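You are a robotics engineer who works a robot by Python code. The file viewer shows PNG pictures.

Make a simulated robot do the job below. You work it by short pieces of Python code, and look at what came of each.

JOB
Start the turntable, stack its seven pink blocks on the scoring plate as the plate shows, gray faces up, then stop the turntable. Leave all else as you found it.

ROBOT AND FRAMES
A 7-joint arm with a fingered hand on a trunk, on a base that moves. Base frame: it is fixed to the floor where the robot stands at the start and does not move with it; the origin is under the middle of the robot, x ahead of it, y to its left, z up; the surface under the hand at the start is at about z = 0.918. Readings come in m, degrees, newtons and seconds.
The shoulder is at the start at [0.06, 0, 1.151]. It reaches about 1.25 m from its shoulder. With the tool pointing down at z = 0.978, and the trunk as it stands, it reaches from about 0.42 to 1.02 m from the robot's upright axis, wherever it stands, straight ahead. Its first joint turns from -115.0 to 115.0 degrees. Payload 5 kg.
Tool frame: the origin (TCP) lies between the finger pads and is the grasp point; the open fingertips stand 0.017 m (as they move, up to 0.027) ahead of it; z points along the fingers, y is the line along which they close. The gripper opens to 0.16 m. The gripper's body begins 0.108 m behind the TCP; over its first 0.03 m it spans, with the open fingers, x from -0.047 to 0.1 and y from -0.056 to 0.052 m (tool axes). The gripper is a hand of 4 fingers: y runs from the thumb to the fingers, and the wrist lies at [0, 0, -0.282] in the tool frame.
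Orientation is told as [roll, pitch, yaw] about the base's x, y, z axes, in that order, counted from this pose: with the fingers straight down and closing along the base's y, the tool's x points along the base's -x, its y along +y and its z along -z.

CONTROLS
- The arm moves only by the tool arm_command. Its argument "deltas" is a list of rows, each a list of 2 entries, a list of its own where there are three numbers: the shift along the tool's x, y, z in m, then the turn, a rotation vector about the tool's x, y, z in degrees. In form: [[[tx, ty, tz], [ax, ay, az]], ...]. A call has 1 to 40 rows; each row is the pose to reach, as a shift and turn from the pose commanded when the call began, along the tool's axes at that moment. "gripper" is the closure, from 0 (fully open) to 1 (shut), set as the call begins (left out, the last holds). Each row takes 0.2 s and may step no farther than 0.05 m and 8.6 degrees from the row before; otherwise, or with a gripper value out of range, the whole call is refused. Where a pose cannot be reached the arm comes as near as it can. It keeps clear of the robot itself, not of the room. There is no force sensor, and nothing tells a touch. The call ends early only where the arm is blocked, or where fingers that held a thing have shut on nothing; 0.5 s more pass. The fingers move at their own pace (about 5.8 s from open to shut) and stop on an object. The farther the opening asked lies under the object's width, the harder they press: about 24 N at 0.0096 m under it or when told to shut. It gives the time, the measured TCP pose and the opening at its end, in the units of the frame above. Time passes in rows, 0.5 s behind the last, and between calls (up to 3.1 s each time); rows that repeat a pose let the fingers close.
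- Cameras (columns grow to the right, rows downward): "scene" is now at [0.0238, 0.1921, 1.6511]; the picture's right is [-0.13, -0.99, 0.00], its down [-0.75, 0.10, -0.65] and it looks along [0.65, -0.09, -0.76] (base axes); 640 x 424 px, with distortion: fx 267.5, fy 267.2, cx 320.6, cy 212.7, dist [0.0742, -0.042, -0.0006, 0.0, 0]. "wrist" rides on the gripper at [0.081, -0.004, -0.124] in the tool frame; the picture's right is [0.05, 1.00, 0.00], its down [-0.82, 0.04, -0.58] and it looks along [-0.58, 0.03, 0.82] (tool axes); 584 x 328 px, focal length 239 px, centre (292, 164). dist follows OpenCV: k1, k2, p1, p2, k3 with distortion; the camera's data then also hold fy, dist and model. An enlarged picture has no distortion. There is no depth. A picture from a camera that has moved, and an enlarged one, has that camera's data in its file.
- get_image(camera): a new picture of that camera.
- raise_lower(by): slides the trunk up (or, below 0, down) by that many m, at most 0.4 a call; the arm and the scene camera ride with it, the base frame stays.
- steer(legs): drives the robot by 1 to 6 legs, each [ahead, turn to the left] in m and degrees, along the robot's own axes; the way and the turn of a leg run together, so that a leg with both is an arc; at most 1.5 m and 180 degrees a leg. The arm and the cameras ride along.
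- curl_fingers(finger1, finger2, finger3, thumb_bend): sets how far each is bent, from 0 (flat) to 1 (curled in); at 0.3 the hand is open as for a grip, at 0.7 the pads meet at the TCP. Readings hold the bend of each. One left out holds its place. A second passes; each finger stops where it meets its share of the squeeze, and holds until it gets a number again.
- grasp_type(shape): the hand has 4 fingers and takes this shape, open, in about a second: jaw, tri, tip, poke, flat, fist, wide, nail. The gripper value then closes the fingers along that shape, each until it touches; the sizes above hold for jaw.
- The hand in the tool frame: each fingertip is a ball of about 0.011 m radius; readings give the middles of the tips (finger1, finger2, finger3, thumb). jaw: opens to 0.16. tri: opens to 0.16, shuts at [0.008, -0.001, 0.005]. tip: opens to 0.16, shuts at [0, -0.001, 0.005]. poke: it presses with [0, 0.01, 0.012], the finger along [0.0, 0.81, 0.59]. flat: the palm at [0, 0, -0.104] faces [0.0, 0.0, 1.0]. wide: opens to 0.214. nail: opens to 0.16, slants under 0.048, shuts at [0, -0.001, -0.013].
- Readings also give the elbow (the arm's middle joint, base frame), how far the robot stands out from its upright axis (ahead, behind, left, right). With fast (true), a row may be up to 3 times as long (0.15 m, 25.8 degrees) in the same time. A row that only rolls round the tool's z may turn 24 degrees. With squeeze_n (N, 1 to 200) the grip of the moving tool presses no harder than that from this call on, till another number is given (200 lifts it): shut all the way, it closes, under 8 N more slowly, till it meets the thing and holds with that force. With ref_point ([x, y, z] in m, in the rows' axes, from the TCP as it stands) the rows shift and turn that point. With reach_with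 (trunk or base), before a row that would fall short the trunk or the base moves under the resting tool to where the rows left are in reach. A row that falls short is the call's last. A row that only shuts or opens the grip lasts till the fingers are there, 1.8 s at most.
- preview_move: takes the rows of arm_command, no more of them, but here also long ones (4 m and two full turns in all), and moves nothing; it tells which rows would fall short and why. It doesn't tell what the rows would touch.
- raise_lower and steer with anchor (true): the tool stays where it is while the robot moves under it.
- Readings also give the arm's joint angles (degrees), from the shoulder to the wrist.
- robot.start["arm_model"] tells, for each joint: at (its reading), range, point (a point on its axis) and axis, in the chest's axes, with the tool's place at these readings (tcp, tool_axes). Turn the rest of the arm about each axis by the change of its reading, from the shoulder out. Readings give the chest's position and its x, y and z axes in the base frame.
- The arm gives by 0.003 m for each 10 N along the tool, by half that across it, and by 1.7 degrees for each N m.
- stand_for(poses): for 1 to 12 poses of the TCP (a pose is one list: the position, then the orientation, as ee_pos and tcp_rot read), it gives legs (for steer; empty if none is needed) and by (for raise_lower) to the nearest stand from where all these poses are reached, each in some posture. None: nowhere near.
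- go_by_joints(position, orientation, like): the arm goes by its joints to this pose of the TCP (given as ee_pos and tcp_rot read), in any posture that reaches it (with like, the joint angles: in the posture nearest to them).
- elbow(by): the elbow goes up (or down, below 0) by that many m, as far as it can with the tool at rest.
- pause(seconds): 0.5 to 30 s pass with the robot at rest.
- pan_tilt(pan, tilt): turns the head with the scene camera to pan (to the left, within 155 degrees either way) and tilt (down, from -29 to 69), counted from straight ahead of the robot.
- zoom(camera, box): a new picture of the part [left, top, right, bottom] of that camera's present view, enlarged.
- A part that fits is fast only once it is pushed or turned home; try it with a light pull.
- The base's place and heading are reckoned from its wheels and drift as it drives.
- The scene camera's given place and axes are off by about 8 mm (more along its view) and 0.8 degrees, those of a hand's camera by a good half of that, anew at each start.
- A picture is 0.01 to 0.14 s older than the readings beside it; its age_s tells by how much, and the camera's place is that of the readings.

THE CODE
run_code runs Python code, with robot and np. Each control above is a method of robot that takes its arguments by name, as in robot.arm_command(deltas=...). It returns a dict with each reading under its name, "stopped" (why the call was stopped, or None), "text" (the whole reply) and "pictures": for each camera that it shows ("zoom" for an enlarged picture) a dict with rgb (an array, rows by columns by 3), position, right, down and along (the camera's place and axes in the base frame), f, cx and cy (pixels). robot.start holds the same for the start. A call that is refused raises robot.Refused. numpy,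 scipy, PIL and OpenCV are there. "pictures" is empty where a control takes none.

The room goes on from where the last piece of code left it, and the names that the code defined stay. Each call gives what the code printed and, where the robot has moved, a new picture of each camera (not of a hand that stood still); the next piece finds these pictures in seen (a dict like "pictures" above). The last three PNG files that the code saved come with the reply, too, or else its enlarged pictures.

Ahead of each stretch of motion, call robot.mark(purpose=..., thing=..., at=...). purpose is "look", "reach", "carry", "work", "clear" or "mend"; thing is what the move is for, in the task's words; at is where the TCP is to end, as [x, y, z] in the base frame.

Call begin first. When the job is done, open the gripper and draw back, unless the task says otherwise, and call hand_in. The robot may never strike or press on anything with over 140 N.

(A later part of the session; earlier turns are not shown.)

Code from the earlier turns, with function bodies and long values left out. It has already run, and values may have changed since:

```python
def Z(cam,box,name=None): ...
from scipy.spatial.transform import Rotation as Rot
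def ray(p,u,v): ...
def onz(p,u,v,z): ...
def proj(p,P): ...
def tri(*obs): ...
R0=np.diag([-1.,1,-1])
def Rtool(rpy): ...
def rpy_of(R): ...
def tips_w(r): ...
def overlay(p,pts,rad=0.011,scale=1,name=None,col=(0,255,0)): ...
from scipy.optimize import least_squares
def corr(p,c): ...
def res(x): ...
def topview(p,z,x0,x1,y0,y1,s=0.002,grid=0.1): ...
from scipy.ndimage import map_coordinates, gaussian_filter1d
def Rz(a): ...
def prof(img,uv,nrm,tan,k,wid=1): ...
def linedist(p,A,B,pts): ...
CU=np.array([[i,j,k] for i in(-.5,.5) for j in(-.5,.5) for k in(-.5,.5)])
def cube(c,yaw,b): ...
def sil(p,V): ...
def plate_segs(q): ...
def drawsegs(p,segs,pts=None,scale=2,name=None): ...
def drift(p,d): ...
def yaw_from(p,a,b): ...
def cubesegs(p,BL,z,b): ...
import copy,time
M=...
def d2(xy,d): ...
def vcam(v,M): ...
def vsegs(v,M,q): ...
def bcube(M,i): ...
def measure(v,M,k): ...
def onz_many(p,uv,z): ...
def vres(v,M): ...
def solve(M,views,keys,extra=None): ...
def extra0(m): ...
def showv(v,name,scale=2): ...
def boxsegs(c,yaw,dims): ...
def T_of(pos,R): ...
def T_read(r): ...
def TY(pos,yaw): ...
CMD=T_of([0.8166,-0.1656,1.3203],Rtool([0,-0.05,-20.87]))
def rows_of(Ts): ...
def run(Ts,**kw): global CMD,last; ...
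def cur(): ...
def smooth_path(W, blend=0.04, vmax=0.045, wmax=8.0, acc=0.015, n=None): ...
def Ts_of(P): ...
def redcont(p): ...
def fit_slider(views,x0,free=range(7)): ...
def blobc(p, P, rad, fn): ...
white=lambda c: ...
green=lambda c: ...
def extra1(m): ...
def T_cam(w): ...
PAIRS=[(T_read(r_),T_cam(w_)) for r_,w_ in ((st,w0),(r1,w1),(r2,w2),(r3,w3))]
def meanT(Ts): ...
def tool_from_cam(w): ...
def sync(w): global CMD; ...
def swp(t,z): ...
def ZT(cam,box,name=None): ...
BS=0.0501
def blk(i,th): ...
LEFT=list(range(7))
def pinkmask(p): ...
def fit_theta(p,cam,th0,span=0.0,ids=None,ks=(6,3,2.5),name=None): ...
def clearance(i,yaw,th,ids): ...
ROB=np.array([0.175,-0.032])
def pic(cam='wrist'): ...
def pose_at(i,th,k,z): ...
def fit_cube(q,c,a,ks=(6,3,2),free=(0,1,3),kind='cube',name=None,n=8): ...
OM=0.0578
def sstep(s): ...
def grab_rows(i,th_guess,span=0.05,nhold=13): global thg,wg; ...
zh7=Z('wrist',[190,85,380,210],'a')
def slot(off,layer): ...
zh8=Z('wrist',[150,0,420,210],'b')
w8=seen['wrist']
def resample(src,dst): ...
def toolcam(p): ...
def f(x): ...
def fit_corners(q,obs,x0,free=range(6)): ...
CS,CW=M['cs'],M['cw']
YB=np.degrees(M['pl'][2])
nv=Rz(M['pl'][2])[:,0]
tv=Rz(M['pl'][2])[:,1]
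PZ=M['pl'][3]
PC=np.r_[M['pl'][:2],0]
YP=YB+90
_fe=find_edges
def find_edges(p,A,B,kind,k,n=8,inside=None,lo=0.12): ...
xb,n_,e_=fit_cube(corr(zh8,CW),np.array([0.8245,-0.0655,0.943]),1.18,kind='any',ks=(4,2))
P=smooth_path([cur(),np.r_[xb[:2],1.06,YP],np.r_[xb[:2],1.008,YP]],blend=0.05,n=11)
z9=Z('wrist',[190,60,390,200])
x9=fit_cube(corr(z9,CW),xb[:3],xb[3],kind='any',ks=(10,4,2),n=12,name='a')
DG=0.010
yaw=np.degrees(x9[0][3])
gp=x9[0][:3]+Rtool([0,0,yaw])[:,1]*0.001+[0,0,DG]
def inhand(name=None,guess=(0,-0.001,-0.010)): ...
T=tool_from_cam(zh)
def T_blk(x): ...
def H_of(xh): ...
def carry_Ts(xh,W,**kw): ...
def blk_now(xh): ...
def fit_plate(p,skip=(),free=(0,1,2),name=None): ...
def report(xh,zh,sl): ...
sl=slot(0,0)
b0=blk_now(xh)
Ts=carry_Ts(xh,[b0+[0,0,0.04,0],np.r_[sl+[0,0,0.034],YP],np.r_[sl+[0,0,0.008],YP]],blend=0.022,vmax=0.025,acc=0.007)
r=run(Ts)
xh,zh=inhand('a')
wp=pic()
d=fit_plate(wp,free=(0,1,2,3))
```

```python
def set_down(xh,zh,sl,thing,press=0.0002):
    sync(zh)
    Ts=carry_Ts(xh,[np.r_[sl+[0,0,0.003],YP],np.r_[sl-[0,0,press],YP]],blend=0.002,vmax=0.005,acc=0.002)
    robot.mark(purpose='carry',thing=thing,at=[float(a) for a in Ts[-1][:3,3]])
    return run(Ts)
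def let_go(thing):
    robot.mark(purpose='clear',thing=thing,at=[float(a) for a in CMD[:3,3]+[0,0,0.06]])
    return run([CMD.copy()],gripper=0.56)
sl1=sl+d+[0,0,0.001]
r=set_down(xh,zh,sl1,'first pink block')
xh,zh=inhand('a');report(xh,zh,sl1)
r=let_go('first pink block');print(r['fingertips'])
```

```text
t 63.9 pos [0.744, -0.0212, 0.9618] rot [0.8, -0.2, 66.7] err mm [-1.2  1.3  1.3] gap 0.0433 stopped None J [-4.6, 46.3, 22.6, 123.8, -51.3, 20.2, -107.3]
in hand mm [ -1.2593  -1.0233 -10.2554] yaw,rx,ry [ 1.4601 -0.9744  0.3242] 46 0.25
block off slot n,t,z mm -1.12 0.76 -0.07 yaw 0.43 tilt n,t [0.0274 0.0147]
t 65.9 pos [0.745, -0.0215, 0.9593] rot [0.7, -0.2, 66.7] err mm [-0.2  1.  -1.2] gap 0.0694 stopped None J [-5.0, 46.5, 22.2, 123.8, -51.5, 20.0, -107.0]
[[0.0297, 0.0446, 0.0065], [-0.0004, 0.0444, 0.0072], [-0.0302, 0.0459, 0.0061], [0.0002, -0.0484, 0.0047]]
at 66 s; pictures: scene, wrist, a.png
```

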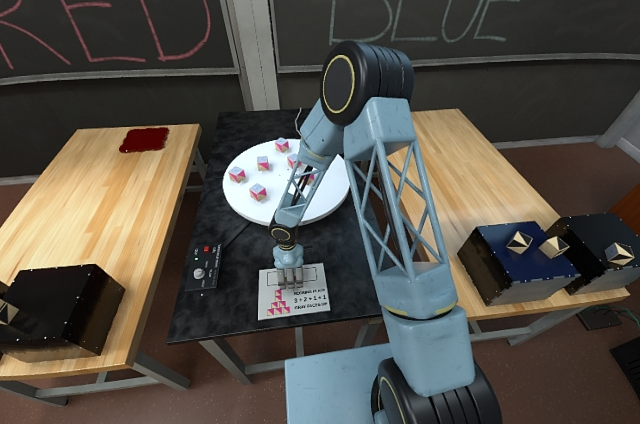

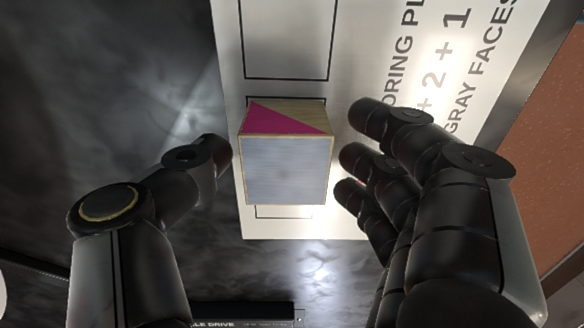

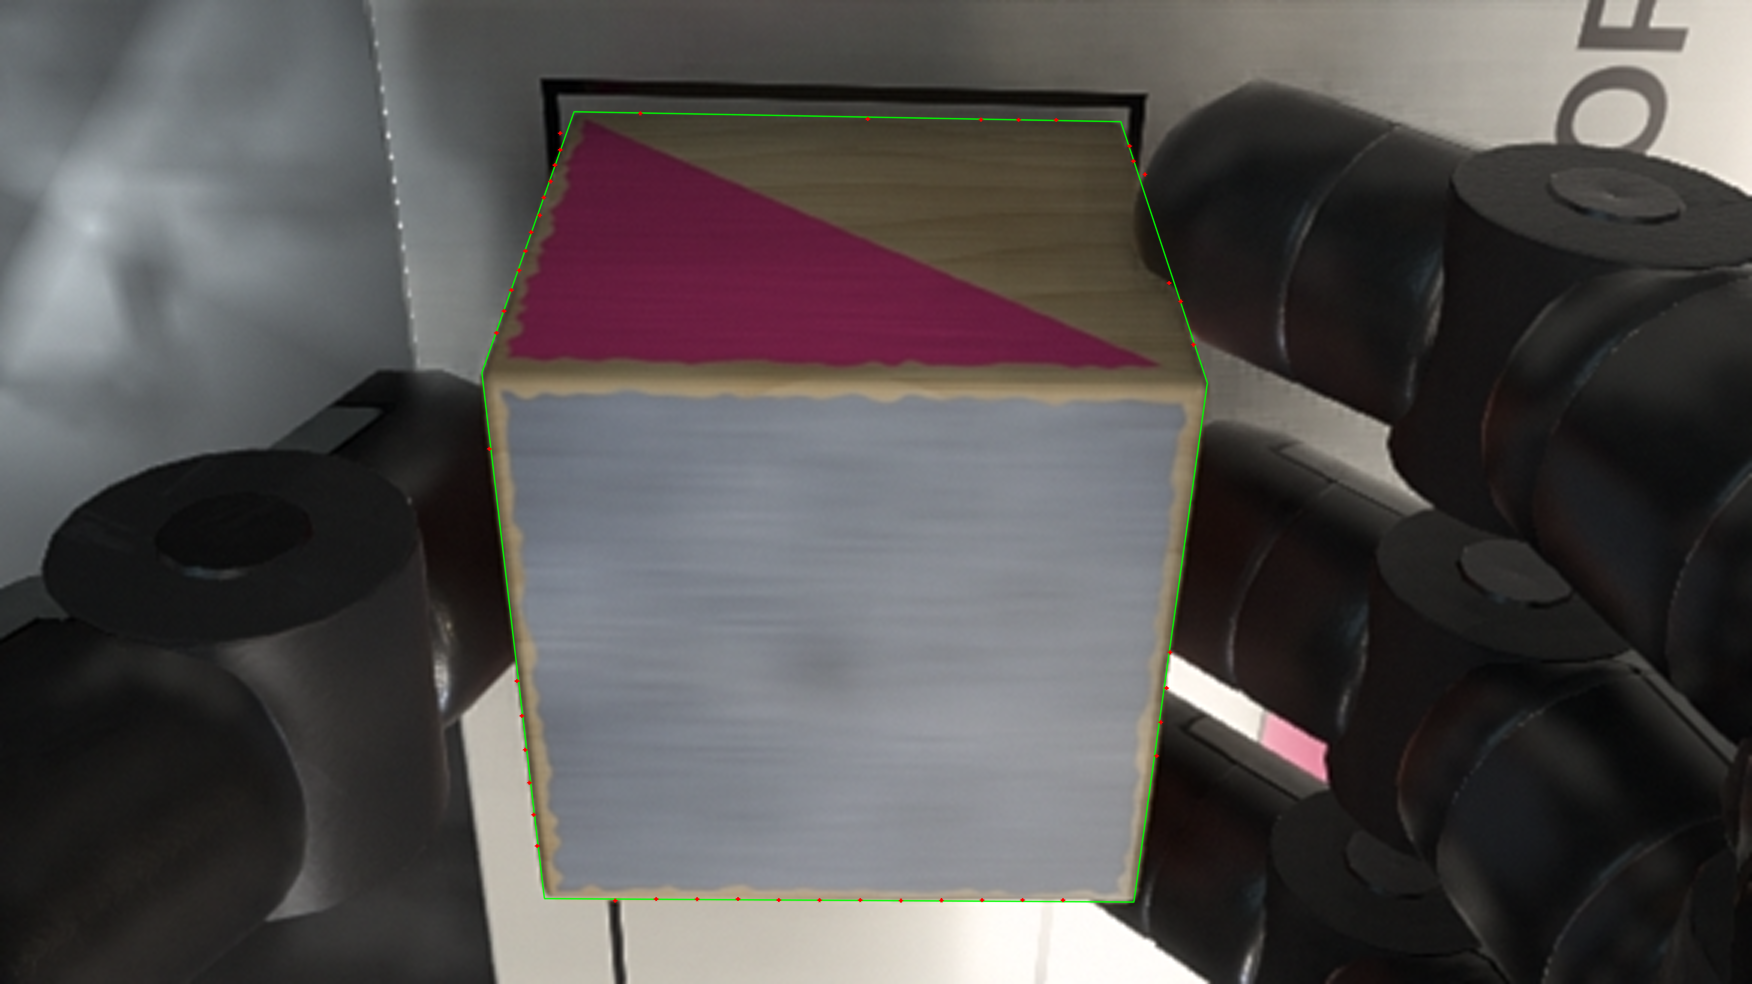

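```python
PAIRS.append((T_read(last),T_cam(seen['wrist'])))
thS=fit_theta(seen['scene'],'cs',1.105+OM*(66.2-31.9),0.1,ks=(2,1.5));print(thS,(thS[0]-1.101)/(65.9-31.6))
TREF=(last['t'],thS[0])
x=fit_cube(corr(seen['wrist'],CW),sl1,np.radians(YP),kind='any',ks=(4,2),free=(0,1,2,3));print(x,(x[0][:3]-sl)@nv,(x[0][:3]-sl)@tv)
fit_plate(seen['wrist'],free=(0,1,2,3))
def clearance(i,yaw,th,ids):
    c,a=blk(i,th);R=Rtool([0,0,yaw])
    pts=[(x,y,0.013) for x in(-0.03,0,0.03) for y in(0.06,0.075)]+[(0,-0.062,0.014),(0,-0.075,0.014)]
    m=1
    for j in ids:
        if j==i: continue
        cj,aj=blk(j,th)
        for x,y,rad in pts:
            d=np.abs(Rz(aj).T@(c+R@np.array([x,y,0])-cj))[:2]-BS/2
            m=min(m,np.linalg.norm(np.maximum(d,0))-rad)
    return float(m)
def options(th):
    for i in LEFT:
        c,a=blk(i,th);ys=sorted([(np.degrees(a)+90*k+250)%360-250 for k in range(4)])
        print(i,c,round(np.linalg.norm(c[:2]-ROB),3),[(round(y),round(clearance(i,y,th,LEFT),3)) for y in ys])
options(thS[0]+OM*9)
```

```text
(np.float64(3.069080682278734), 87, 0.26150688622536616) 0.057378445547484946
(array([ 0.7441, -0.0252,  0.9505,  1.1945,  0.    ,  0.    ,  0.0501]), 39, 0.26387798828714853) 0.00025817756244570715 -0.001937691830550901
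plate seen off n,t,z mm 0.72 -0.56 -0.24 yaw -0.11 32 0.11
0 [ 1.1655 -0.3218  1.0239] 1.032 [(-216, 0.022), (-126, 0.044), (-36, 0.011), (54, 0.073)]
1 [ 1.2793 -0.2574  1.0239] 1.127 [(-233, 0.01), (-143, 0.051), (-53, 0.009), (37, 0.036)]
2 [ 1.4151 -0.1828  1.0239] 1.249 [(-215, 0.035), (-125, 0.052), (-35, 0.047), (55, 0.048)]
3 [ 1.2611 -0.1035  1.0239] 1.088 [(-171, 0.033), (-81, 0.059), (9, 0.02), (99, 0.042)]
4 [ 1.0586 -0.1099  1.0239] 0.887 [(-218, 0.044), (-128, 0.09), (-38, 0.045), (52, 0.107)]
5 [1.1751 0.0044 1.0239] 1.001 [(-210, 0.045), (-120, 0.012), (-30, 0.049), (60, 0.034)]
at 66 s; pictures: none, as the robot has not moved
```

```python
OM=0.0574;ZG=M['tz'][0]+BS/2+DG-0.001;ZH=1.086;G_OPEN=0.39
def theta_now(guess,span=0.08):
    p=pic('scene');th,n_,e_=fit_theta(p,'cs',guess,span,ks=(2,1.5));print('theta scene',round(th,4),'guess',round(guess,4),n_,round(e_,2))
    assert n_>=8 and e_<0.5
    return th+OM*(time.time()-p['wall']+p['age_s']+0.37)
def approach(i,th0,yaw_pref,zup,thing):
    c0=cur();n=13
    for it in range(3):
        th_h=th0+OM*(0.2*n+0.5+0.35+0.25+0.45+0.27+0.3);c,a=blk(i,th_h);ya=np.degrees(a);ya+=90*np.round((yaw_pref-ya)/90)
        up=c0.copy();up[2]=zup
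        P=smooth_path([c0,up,np.r_[c[:2],ZH+0.025,ya],np.r_[c[:2],ZH,ya]],blend=[min(0.08,zup-c0[2]-0.045),0.04]);n=len(P)
    print('hover',P[-1],'reach',np.linalg.norm(P[-1,:2]-ROB),'clear',clearance(i,ya,th_h,LEFT),n)
    assert np.linalg.norm(P[-1,:2]-ROB)<1.0 and clearance(i,ya,th_h,LEFT)>0.012 and -40<ya<72
    tilt=Rot.from_matrix(CMD[:3,:3]@Rtool([0,0,c0[3]]).T).as_rotvec()
    Ts=[T_of(p[:3],Rot.from_rotvec(tilt*(1-sstep((j-1)/5))).as_matrix()@Rtool([0,0,p[3]])) for j,p in enumerate(P)]
    robot.mark(purpose='reach',thing=thing,at=[float(c[0]),float(c[1]),float(ZG)])
    return run(Ts,gripper=G_OPEN)
def grab(i,thing,zlift=1.115):
    global wg,TREF,xg
    t_read=last['t'];guess=TREF[1]+OM*(t_read-TREF[0])
    p=Z('wrist',[180,100,430,240]);p['wall']=time.time();wg=p
    q=corr(p,CW);c,a=blk(i,guess)
    x,n2,e2=fit_cube(q,c,a,ks=(22,8),kind='any',n=6)
    x,n2,e2=fit_cube(q,x[:3],x[3],ks=(4,2),kind='any',n=8,free=(0,1,2,3));xg=x
    print('off mm',(x[:3]-c)*1e3,'yaw',round(np.degrees(x[3]-a),2),n2,round(e2,2))
    assert n2>=24 and e2<0.5 and np.linalg.norm(x[:2]-c[:2])<0.012 and abs(x[2]-c[2])<0.004 and abs(x[3]-a)<0.08
    sync(p);c0=cur();C=M['rim'][:2];ya=np.degrees(x[3]);ya+=90*np.round((c0[3]-ya)/90);zg=ZG+0.7*(x[2]-c[2])
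    g0=x[:2]+Rtool([0,0,ya])[:2,1]*0.001
    tau0=p['age_s']+0.42+(time.time()-p['wall'])+0.27
    def tr(tau):
        d=OM*tau;return np.r_[C+Rz(d)[:2,:2]@(g0-C),zg,ya+np.degrees(d)]
    lead=tr(tau0+0.3)-c0;print('tau0',round(tau0,2),'lead mm',lead*[1e3,1e3,1e3,1])
    assert np.linalg.norm(lead[:2])<0.04 and abs(lead[3])<14
    P=[];nh=13
    for j in range(nh):
        t=tr(tau0+0.2*(j+1));row=c0+(t-c0)*sstep((j+1)/3);row[2]=c0[2]+(zg-c0[2])*sstep((j+1)/5.5);P.append(row)
    t=tr(tau0+0.2*(nh+1));t[2]+=0.004;P.append(t);up=t.copy();up[2]=zlift
    P=np.vstack([P,smooth_path([t,up],acc=0.014,vmax=0.03)])
    robot.mark(purpose='reach',thing=thing,at=[float(a) for a in P[nh-1,:3]])
    r=run(Ts_of(P),gripper=1.0);print(r['fingertips'],'gap between calls',round(r['t']-t_read-0.2*len(P)-0.5,2))
    return r
sync(seen['wrist'])
th=theta_now(TREF[1]+OM*3.6)
r=approach(4,th,55,1.11,'second pink block')
r=grab(4,'second pink block')
xh,zh=inhand('a')
```

```text
theta scene 3.2764 guess 3.2757 87 0.36
hover [ 1.0553 -0.1142  1.086  53.6081] reach 0.8841627361841559 clear 0.10666088454861325 14
t 73.4 pos [1.0557, -0.1126, 1.0849] rot [0.0, 0.1, 53.6] err mm [ 0.4  1.6 -1.1] gap 0.0959 stopped None J [1.7, 59.2, 34.2, 72.1, -34.5, 59.0, -127.4]
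off mm [ 2.0798 -0.5686  0.6834] yaw 0.56 47 0.26
tau0 0.8 lead mm [  5.9088   5.5187 -51.0005  -2.5006]
t 78.3 pos [1.0467, -0.1295, 1.1165] rot [0.0, 0.1, 59.4] err mm [-0.4 -1.6  1.5] gap 0.0421 stopped None J [4.4, 56.6, 36.0, 73.9, -34.5, 60.2, -134.1]
[[0.0296, 0.0176, 0.0032], [0.0, 0.0328, 0.0077], [-0.0308, 0.0308, 0.0055], [-0.0008, -0.0353, 0.003]] gap between calls 0.6
in hand mm [ 3.3714 -1.4312 -9.7352] yaw,rx,ry [-3.7987 -1.6862 -1.0961] 40 0.11
at 79 s; pictures: scene, wrist, a.png
```

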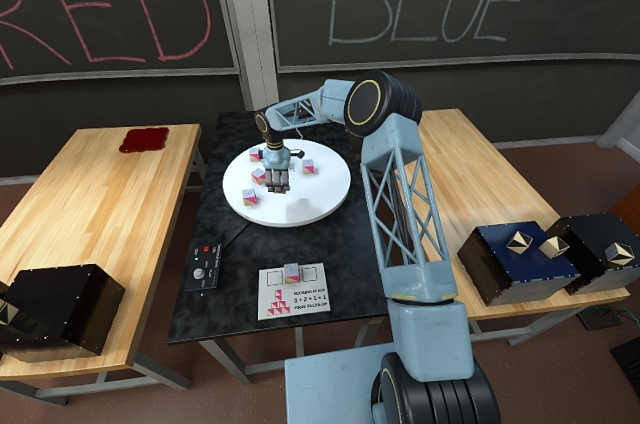

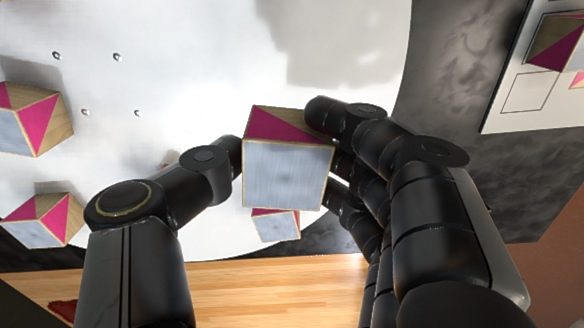

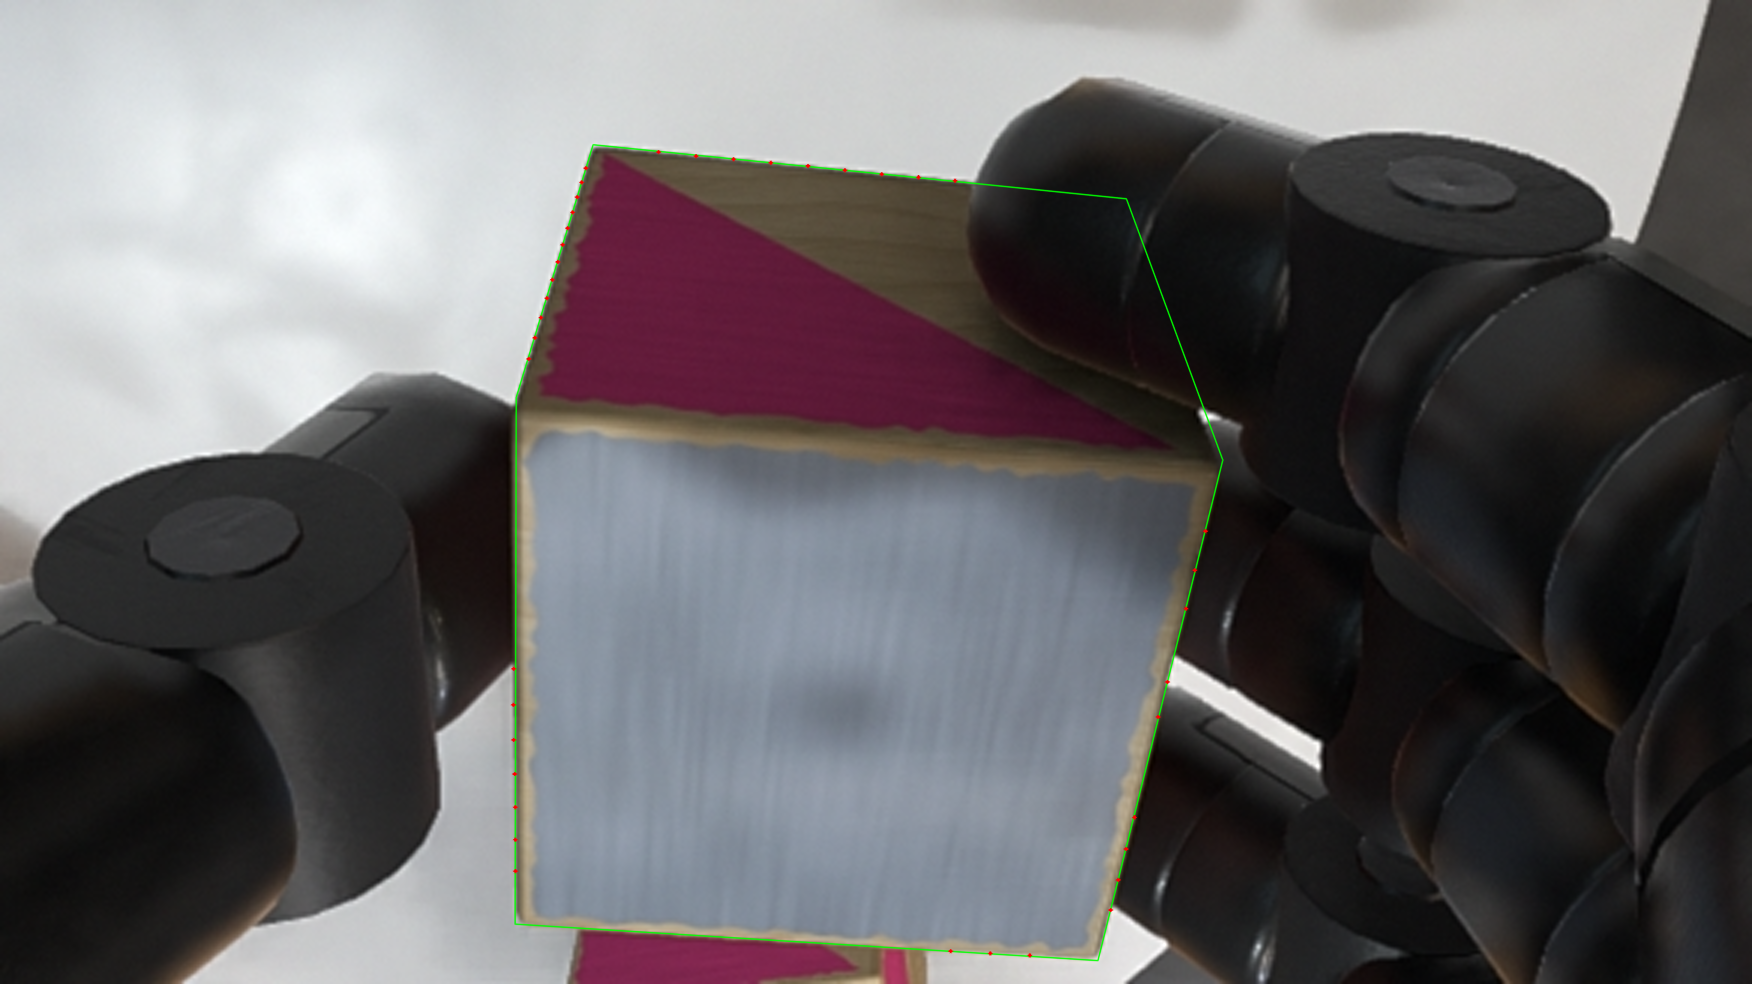

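```python
PAIRS.append((T_read(last),T_cam(zh)))
T=tool_from_cam(zh);print('arm err mm',(T[:3,3]-CMD[:3,3])*1e3)
def carry(xh,zh,sl,thing,side=0.0,over=0.075):
    sync(zh);b0=blk_now(xh);h=sl+tv*side
    zt=max(h[2]+over+0.02,min(b0[2],h[2]+0.13))
    Ts=carry_Ts(xh,[np.r_[h[:2],zt,YP],np.r_[h+[0,0,0.008],YP]],blend=max(0.02,min(0.06,zt-h[2]-over+0.015)),vmax=0.035,wmax=6,acc=0.008)
    robot.mark(purpose='carry',thing=thing,at=[float(a) for a in sl+[0,0,DG]])
    r=run(Ts);print(len(Ts),r['fingertips']);return r
sl=slot(-0.066,0)
r=carry(xh,zh,sl,'second pink block',side=-0.003)
assert not r['stopped']
xh,zh=inhand('a',guess=xh[:3]);report(xh,zh,sl)
wp=pic()
def fit_placed(p,sl,name=None,free=(0,1,2,3),ks=(5,3,2)):
    x,n_,e_=fit_cube(corr(p,CW),sl,np.radians(YP),kind='any',ks=ks,free=free,name=name);d=x[:3]-sl
    print('placed block off n,t,z mm',round(d@nv*1e3,2),round(d@tv*1e3,2),round(d[2]*1e3,2),'yaw',round(np.degrees(x[3])-YP,2),n_,round(e_,2));return x
q=corr(wp,CW);drawsegs(q,plate_segs(np.r_[M['pl'],0,0,0,0])+boxsegs(slot(0,0),M['pl'][2],[BS]*3),name='b',scale=3);
```

```text
arm err mm [-1.5515 -1.6264  1.158 ]
t 83.2 pos [0.7171, -0.0893, 0.9684] rot [1.8, 1.2, 71.7] err mm [0.7 0.6 1.3] gap 0.0416 stopped None J [3.1, 44.8, 23.0, 127.0, -54.0, 20.8, -116.3]
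17 [[0.0301, 0.0216, 0.006], [0.0, 0.0328, 0.0077], [-0.0308, 0.0308, 0.0055], [-0.0008, -0.0353, 0.003]]
in hand mm [  1.3677  -1.0485 -10.9036] yaw,rx,ry [-3.9728 -1.5724 -0.5848] 30 0.16
block off slot n,t,z mm -0.65 -5.53 6.42 yaw -0.04 tilt n,t [0.1143 0.4883]
at 85 s; pictures: scene, wrist, a.png, b.png
```

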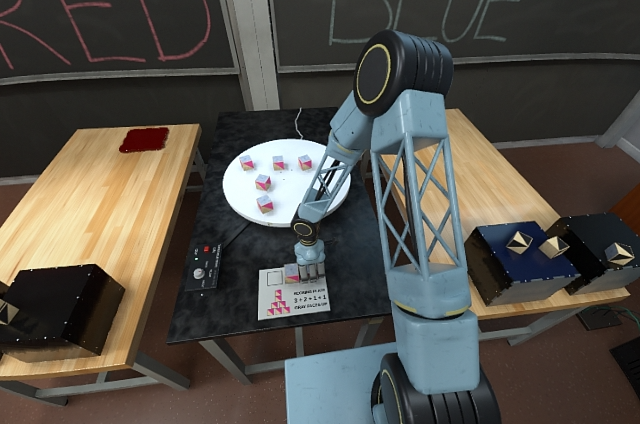

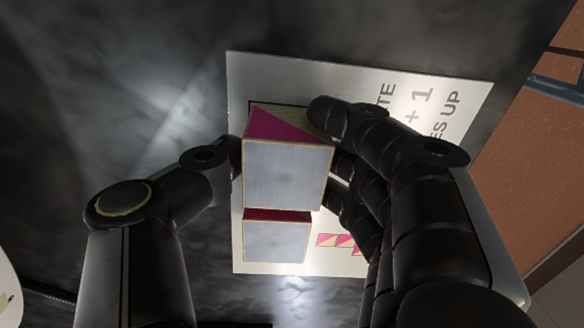

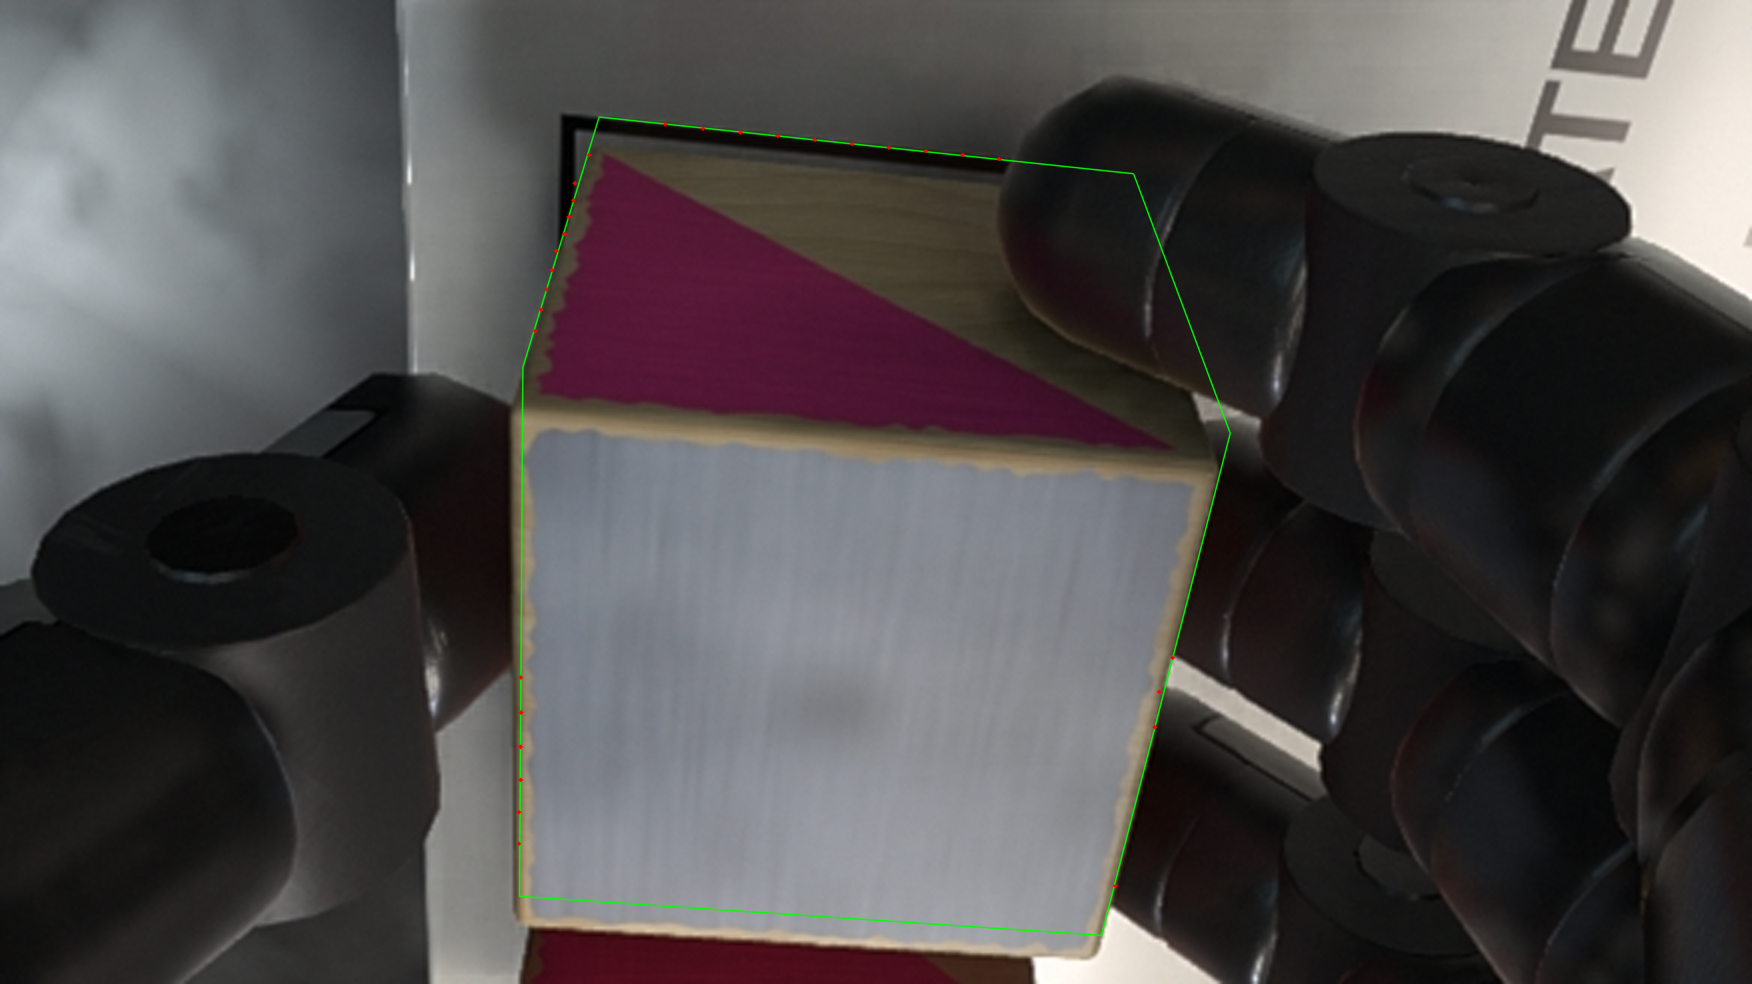

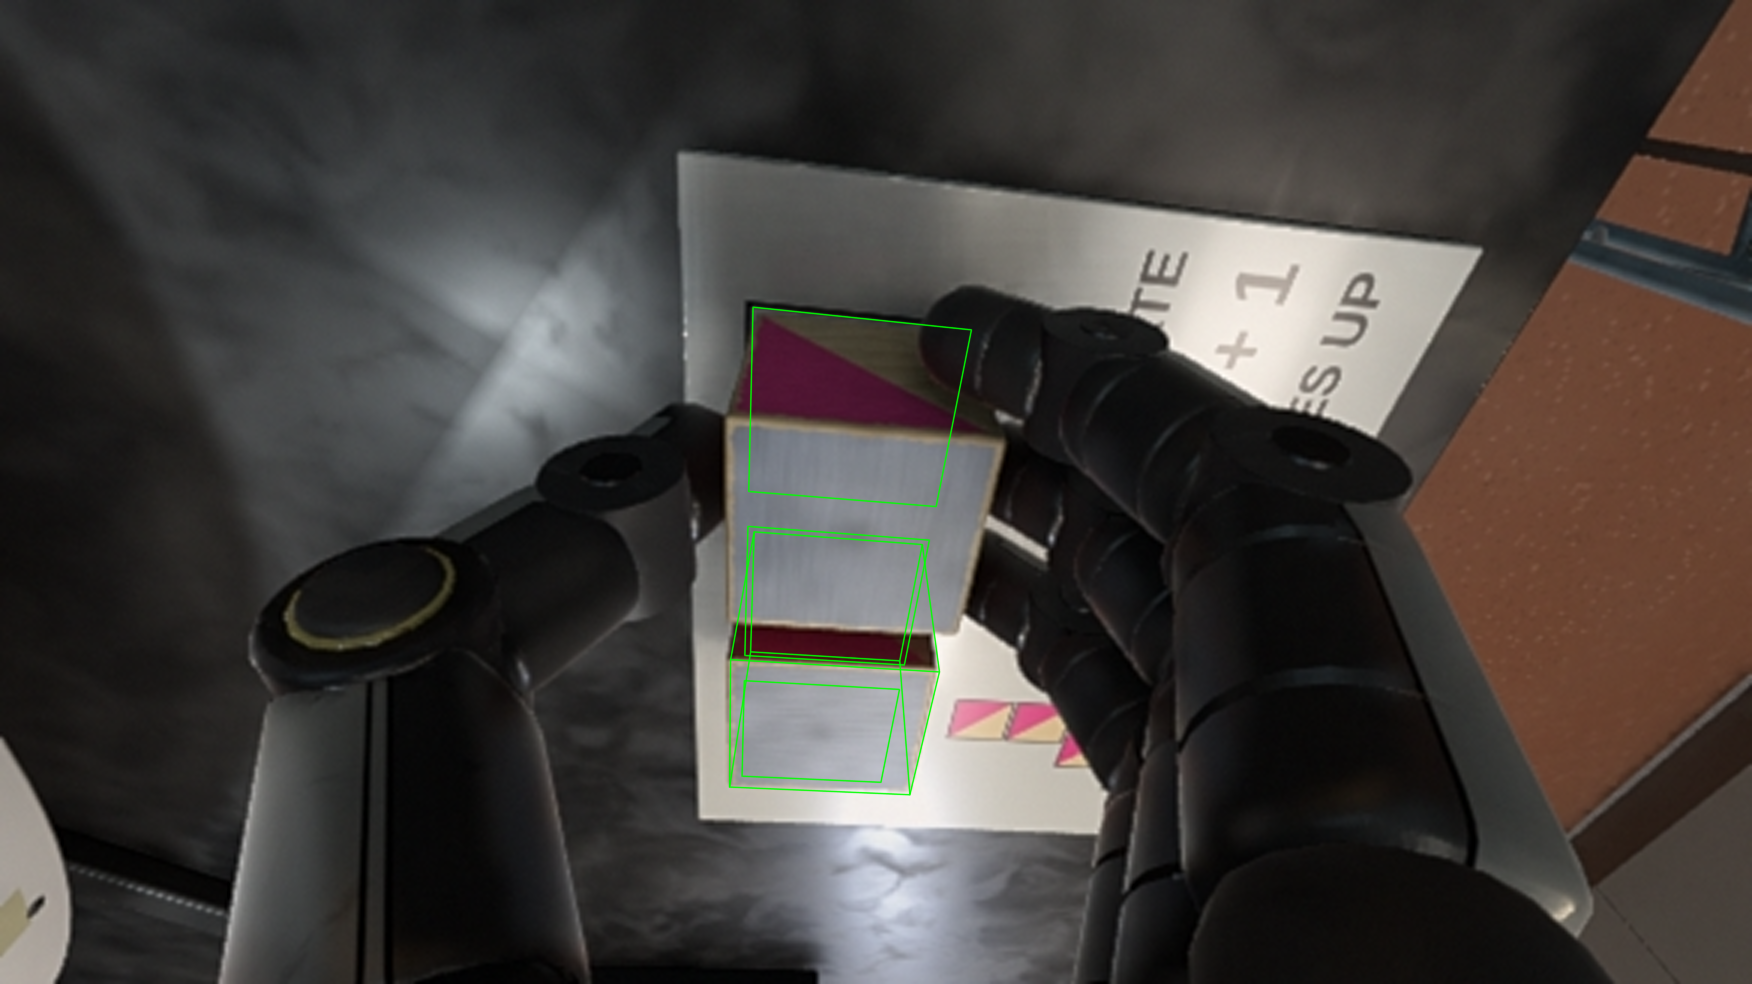

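```python
def edges2(p,A,B,kind,k,n,inside):
    img=p.get('_f')
    if img is None: img=p['rgb'].astype(np.float32); p['_f']=img
    ab=proj(p,np.array([A,B]));t=ab[1]-ab[0];L=np.linalg.norm(t)
    if L<8: return []
    t/=L;nr=np.array([-t[1],t[0]])
    if (proj(p,inside)[0]-ab[0])@nr>0: nr=-nr
    out=[];H,Wd=img.shape[:2];lo=0.12 if kind=='gray' else 0.25
    for uv in proj(p,A[None]+np.linspace(lo,1-lo,n)[:,None]*(B-A)[None]):
        if not(3<uv[0]<Wd-4 and 3<uv[1]<H-4): continue
        s,c=prof(img,uv,nr,t,k);m=np.abs(s)<=k
        if kind=='gray':
            ch=(c[:,0]-c[:,2])/(c.mean(1)+25);ok=(np.roll(ch,10)<0.0)&(np.roll(c.mean(1),10)>55)&(np.roll(ch,-4)>0.02)&(np.roll(c.mean(1),-3)>50)
        else:
            ch=-(c[:,0]+c[:,2]-2*c[:,1])/(c.mean(1)+25);ok=(np.roll(ch,10)<-0.5)&(np.abs(np.roll(ch,-10))<0.25)&(np.roll(c[:,0]-c[:,2],-10)>8)
        g=gaussian_filter1d(ch,2.5,order=1)*4;gg=np.where(m&ok,g*np.exp(-0.5*(s/k)**2),0);i=int(np.argmax(gg))
        if gg[i]<0.025: continue
        while 1<i<len(s)-2 and max(g[i-1],g[i+1])>g[i]: i+=1 if g[i+1]>g[i-1] else -1
        den=g[i-1]-2*g[i]+g[i+1];out.append(uv+(s[i]+0.25*(0.5*(g[i-1]-g[i+1])/den if den<0 else 0))*nr)
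    return out
HG=0.0237
def fit_cube2(q,x0,ks=(6,3,2),free=(0,1,3),name=None,n=8,use_sil=True,scale=3):
    x=np.r_[x0[:6],np.zeros(6-len(x0[:6])),HG,0.0];free=list(free)
    def feats(x):
        R=Rot.from_rotvec([x[4],x[5],0]).as_matrix()@Rz(x[3]);c=x[:3];h=BS/2+0.0003
        G=np.array([[1,1],[1,-1],[-1,-1],[-1,1]])*x[6];L=[np.c_[G,np.full(4,h)]]
        for f in range(4): L.append(np.array([[h,-h,h+x[7]],[h,h,-h+x[7]],[h,h/2,h/2]])@Rz(f*np.pi/2).T)
        return c+np.vstack([BS*CU]+L)@R.T,R
    for k in ks:
        V,R=feats(x);ob=[];allseg=[]
        for i in range(4): allseg.append((8+i,8+(i+1)%4,'gray',V[8:12].mean(0)))
        for f in range(4):
            d=q['position']-V[14+3*f]
            if (R@Rz(f*np.pi/2)[:,0])@d/np.linalg.norm(d)>0.2: allseg.append((12+3*f,13+3*f,'diag',V[14+3*f]))
        if use_sil and k<=3: allseg+=[(i,j,'any',x[:3]) for i,j in sil(q,V[:8])]
        for i,j,kind,ins in allseg:
            e=find_edges(q,V[i],V[j],kind,k,n=n,inside=ins) if kind=='any' else edges2(q,V[i],V[j],kind,k,n,ins)
            if len(e)>=3: ob.append((i,j,np.array(e)))
        I=np.concatenate([[o[0]]*len(o[2]) for o in ob]);J=np.concatenate([[o[1]]*len(o[2]) for o in ob]);E=np.concatenate([o[2] for o in ob])
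        def f(y):
            z=x.copy();z[free]=y;U=proj(q,feats(z)[0]);t=U[J]-U[I];d=E-U[I]
            return np.r_[(d[:,1]*t[:,0]-d[:,0]*t[:,1])/np.linalg.norm(t,axis=1),z[4:6]*8]
        s=least_squares(f,x[free],loss='cauchy',f_scale=max(0.7,k/4),x_scale=np.array([.001,.001,.001,.03,.03,.03,.001,.001])[free]);x[free]=s.x
    if name:
        V,R=feats(x);drawsegs(q,[(V[a[0]],V[a[1]]) for a in allseg],E,name=name,scale=scale)
    return x,len(E),float(np.median(np.abs(s.fun)))
print(x9[0])
print(fit_cube2(corr(z9,CW),x9[0],ks=(3,2),free=(0,1,2,3,6,7),n=14))
print(fit_cube2(toolcam(zh7),np.array([0.0026,-0.0025,-0.0215,0,0,0]),ks=(3,3,2),free=range(8),n=14))
print(fit_cube2(corr(wg,CW),xg,ks=(3,2),free=(0,1,2,3,6,7),n=14),xg)
t0=time.time();print(fit_cube2(toolcam(zh),np.array([0,-0.001,-0.010,0,0,0]),ks=(24,10,3,2),free=range(6),n=12,name='a'),time.time()-t0)
```

```text
[ 0.8254 -0.0663  0.943   1.1928  0.      0.      0.0501]
(array([ 0.8254, -0.0661,  0.9427,  1.1939,  0.    ,  0.    ,  0.0236,  0.0019]), 149, 0.12415754510457984)
(array([ 0.0026, -0.0025, -0.0214, -0.0019, -0.0011,  0.0047,  0.0237,  0.0012]), 144, 0.20741922928843426)
(array([ 1.0719, -0.0975,  1.0245,  5.5417,  0.    ,  0.    ,  0.0236,  0.0017]), 151, 0.22063263593244326) [ 1.0719 -0.0975  1.0246  5.5402  0.      0.      0.0501]
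(array([ 0.0039, -0.0015, -0.0102, -0.055 , -0.0273, -0.003 ,  0.0237,  0.    ]), 92, 0.40690837549004455) 0.9227349758148193
at 85 s; pictures: a.png
```

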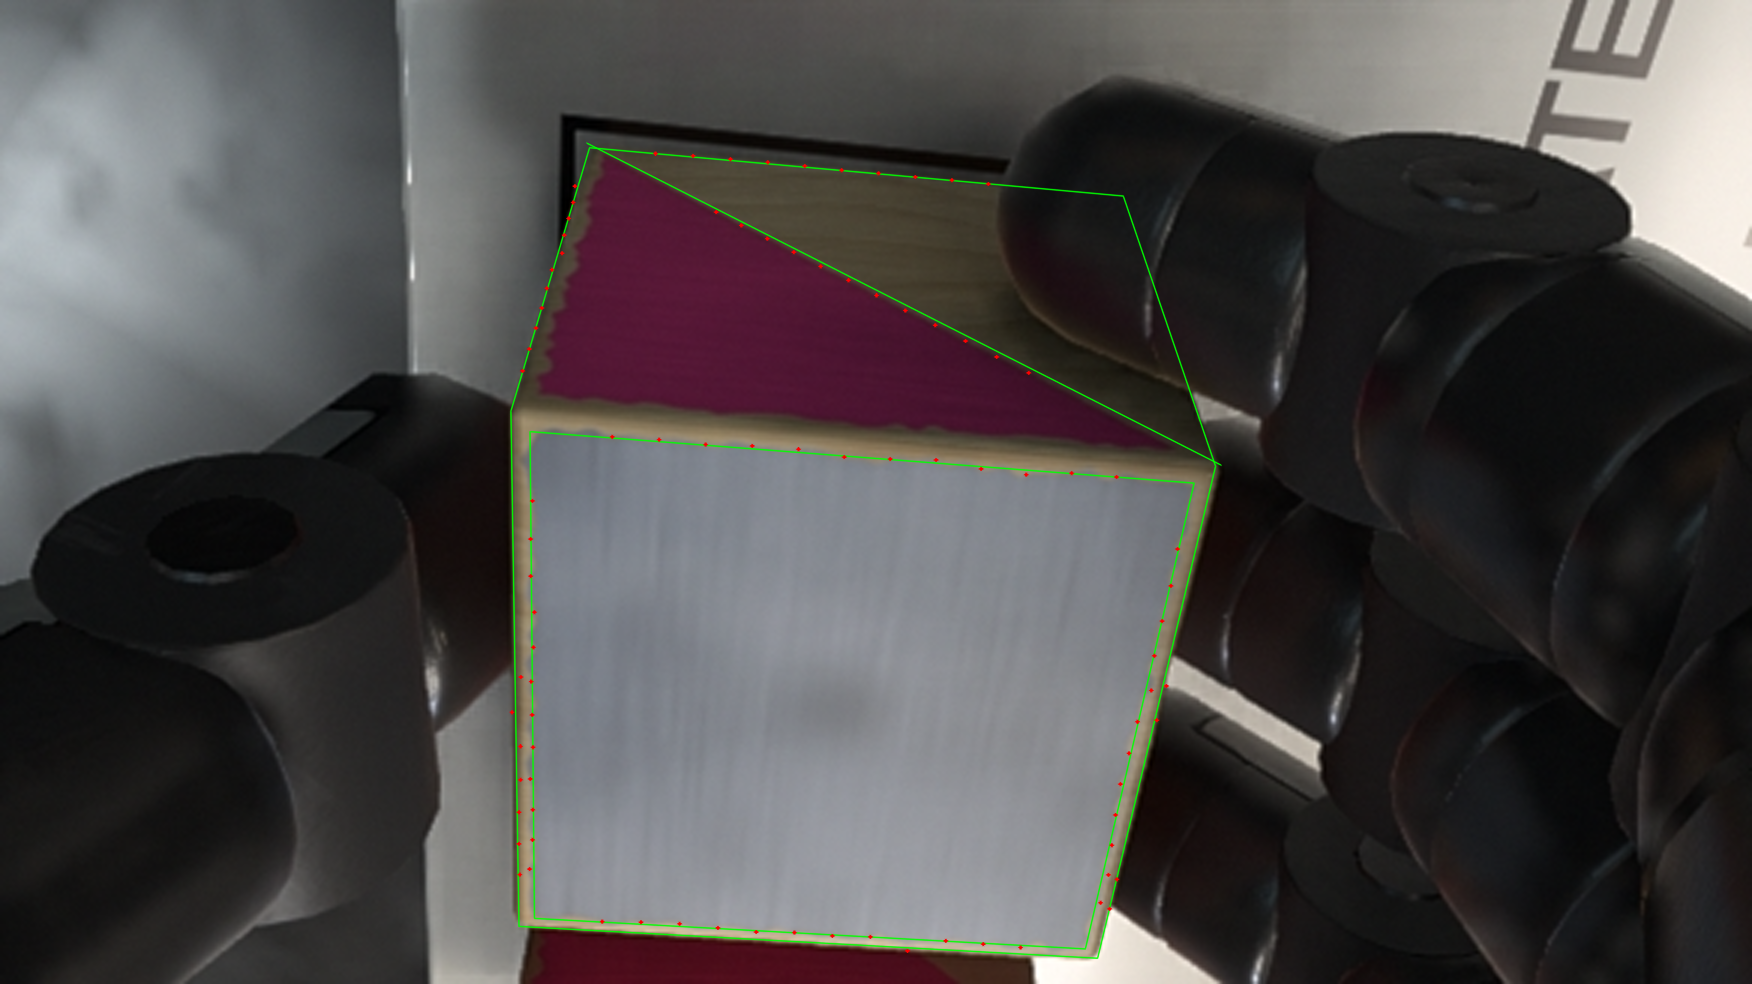

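```python
HG=0.02365;DO=0.0015
def fit_cube2(q,x0,ks=(6,3,2),free=(0,1,3),name=None,n=8,use_sil=True,scale=3):
    x=np.r_[x0[:6],np.zeros(6-len(x0[:6])),HG,DO];free=list(free);h=BS/2+0.0003
    LOC=np.vstack([BS*CU,np.c_[np.array([[1,1],[1,-1],[-1,-1],[-1,1]])*HG,np.full(4,h)]]+[np.array([[h,-h,h+DO],[h,h,-h+DO],[h,h/2,h/2]])@Rz(f*np.pi/2).T for f in range(4)])
    def feats(x):
        R=Rot.from_rotvec([x[4],x[5],0]).as_matrix()@Rz(x[3]);return x[:3]+LOC@R.T,R
    for k in ks:
        V,R=feats(x);ob=[];allseg=[]
        for i in range(4): allseg.append((8+i,8+(i+1)%4,'gray',V[8:12].mean(0)))
        for f in range(4):
            d=q['position']-V[14+3*f]
            if (R@Rz(f*np.pi/2)[:,0])@d/np.linalg.norm(d)>0.2: allseg.append((12+3*f,13+3*f,'diag',V[14+3*f]))
        if use_sil and k<=2: allseg+=[(i,j,'any',x[:3]) for i,j in sil(q,V[:8])]
        for i,j,kind,ins in allseg:
            e=find_edges(q,V[i],V[j],kind,k,n=n,inside=ins) if kind=='any' else edges2(q,V[i],V[j],kind,k,n,ins)
            if len(e)>=3: ob.append((i,j,np.array(e)))
        I=np.concatenate([[o[0]]*len(o[2]) for o in ob]);J=np.concatenate([[o[1]]*len(o[2]) for o in ob]);E=np.concatenate([o[2] for o in ob])
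        def f(y):
            z=x.copy();z[free]=y;U=proj(q,feats(z)[0]);t=U[J]-U[I];d=E-U[I]
            return np.r_[(d[:,1]*t[:,0]-d[:,0]*t[:,1])/np.linalg.norm(t,axis=1),z[4:6]*8]
        s=least_squares(f,x[free],loss='cauchy',f_scale=max(0.7,k/4),x_scale=np.array([.001,.001,.001,.03,.03,.03,.001,.001])[free],ftol=1e-4,xtol=1e-6,max_nfev=12);x[free]=s.x
    if name:
        V,R=feats(x);drawsegs(q,[(V[a[0]],V[a[1]]) for a in allseg],E,name=name,scale=scale)
    return x,len(E),float(np.median(np.abs(s.fun)))
def inhand(name=None,guess=(0,-0.001,-0.010),z=None):
    if z is None: z=Z('wrist',[190,85,390,215])
    x,n_,e_=fit_cube2(toolcam(z),np.r_[guess[:3],0],ks=(24,),free=(0,1,3),n=6)
    x,n_,e_=fit_cube2(toolcam(z),x,ks=(8,3,2),free=range(6),n=12,name=name,scale=2)
    print('in hand mm',x[:3]*1e3,'yaw,rx,ry',np.degrees(x[3:6]),n_,round(e_,2));return x,z
def fit_placed(p,sl,name=None,free=(0,1,2,3),ks=(6,3,2),cam='cw'):
    x,n_,e_=fit_cube2(corr(p,M[cam]),np.r_[sl,np.radians(YP)],ks=ks,free=free,name=name,n=10,scale=2);d=x[:3]-sl
    print('placed block off n,t,z mm',round(d@nv*1e3,2),round(d@tv*1e3,2),round(d[2]*1e3,2),'yaw',round(np.degrees(x[3])-YP,2),n_,round(e_,2));return x
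BT=0.0508
def slot(off,layer): return PC+tv*off+np.array([0,0,PZ+BT*(layer+0.5)])
sl=slot(-0.066,0)
xh,zh=inhand(z=zh);report(xh,zh,sl)
assert abs(xh[0]-0.0036)<0.0008
sl1=sl+nv*0.0006-tv*0.0014
r=set_down(xh,zh,sl1,'second pink block')
xh,zh=inhand('a',guess=xh);report(xh,zh,sl)
r=let_go('second pink block');print(r['fingertips'])
za=Z('wrist',[190,85,390,215]);fit_placed(za,sl,name='b',ks=(16,6,3,2));
```

```text
in hand mm [ 3.5679 -1.541  -9.858 ] yaw,rx,ry [-3.4709 -1.5084 -0.3379] 92 0.25
block off slot n,t,z mm -0.28 -3.28 7.06 yaw 0.47 tilt n,t [0.1611 0.739 ]
t 87.1 pos [0.7172, -0.0894, 0.9606] rot [1.6, 0.6, 71.1] err mm [-0.2 -0.5  1.2] gap 0.0417 stopped None J [2.6, 45.5, 22.1, 126.8, -54.6, 19.6, -115.3]
in hand mm [ 3.5718 -1.542  -9.7602] yaw,rx,ry [-3.46   -1.5512 -0.444 ] 88 0.33
block off slot n,t,z mm 3.02 -1.35 0.33 yaw -0.23 tilt n,t [-0.0422  0.0708]
t 89.1 pos [0.7172, -0.0891, 0.9602] rot [1.6, 0.7, 71.1] err mm [-0.2 -0.2  0.8] gap 0.0711 stopped None J [2.5, 45.6, 22.1, 126.8, -54.6, 19.6, -115.3]
[[0.0295, 0.045, 0.0066], [0.0005, 0.0462, 0.0071], [-0.0299, 0.0447, 0.0065], [-0.0007, -0.05, 0.0034]]
placed block off n,t,z mm 1.76 -1.88 0.46 yaw -0.61 96 0.29
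at 90 s; pictures: scene, wrist, a.png, b.png
```

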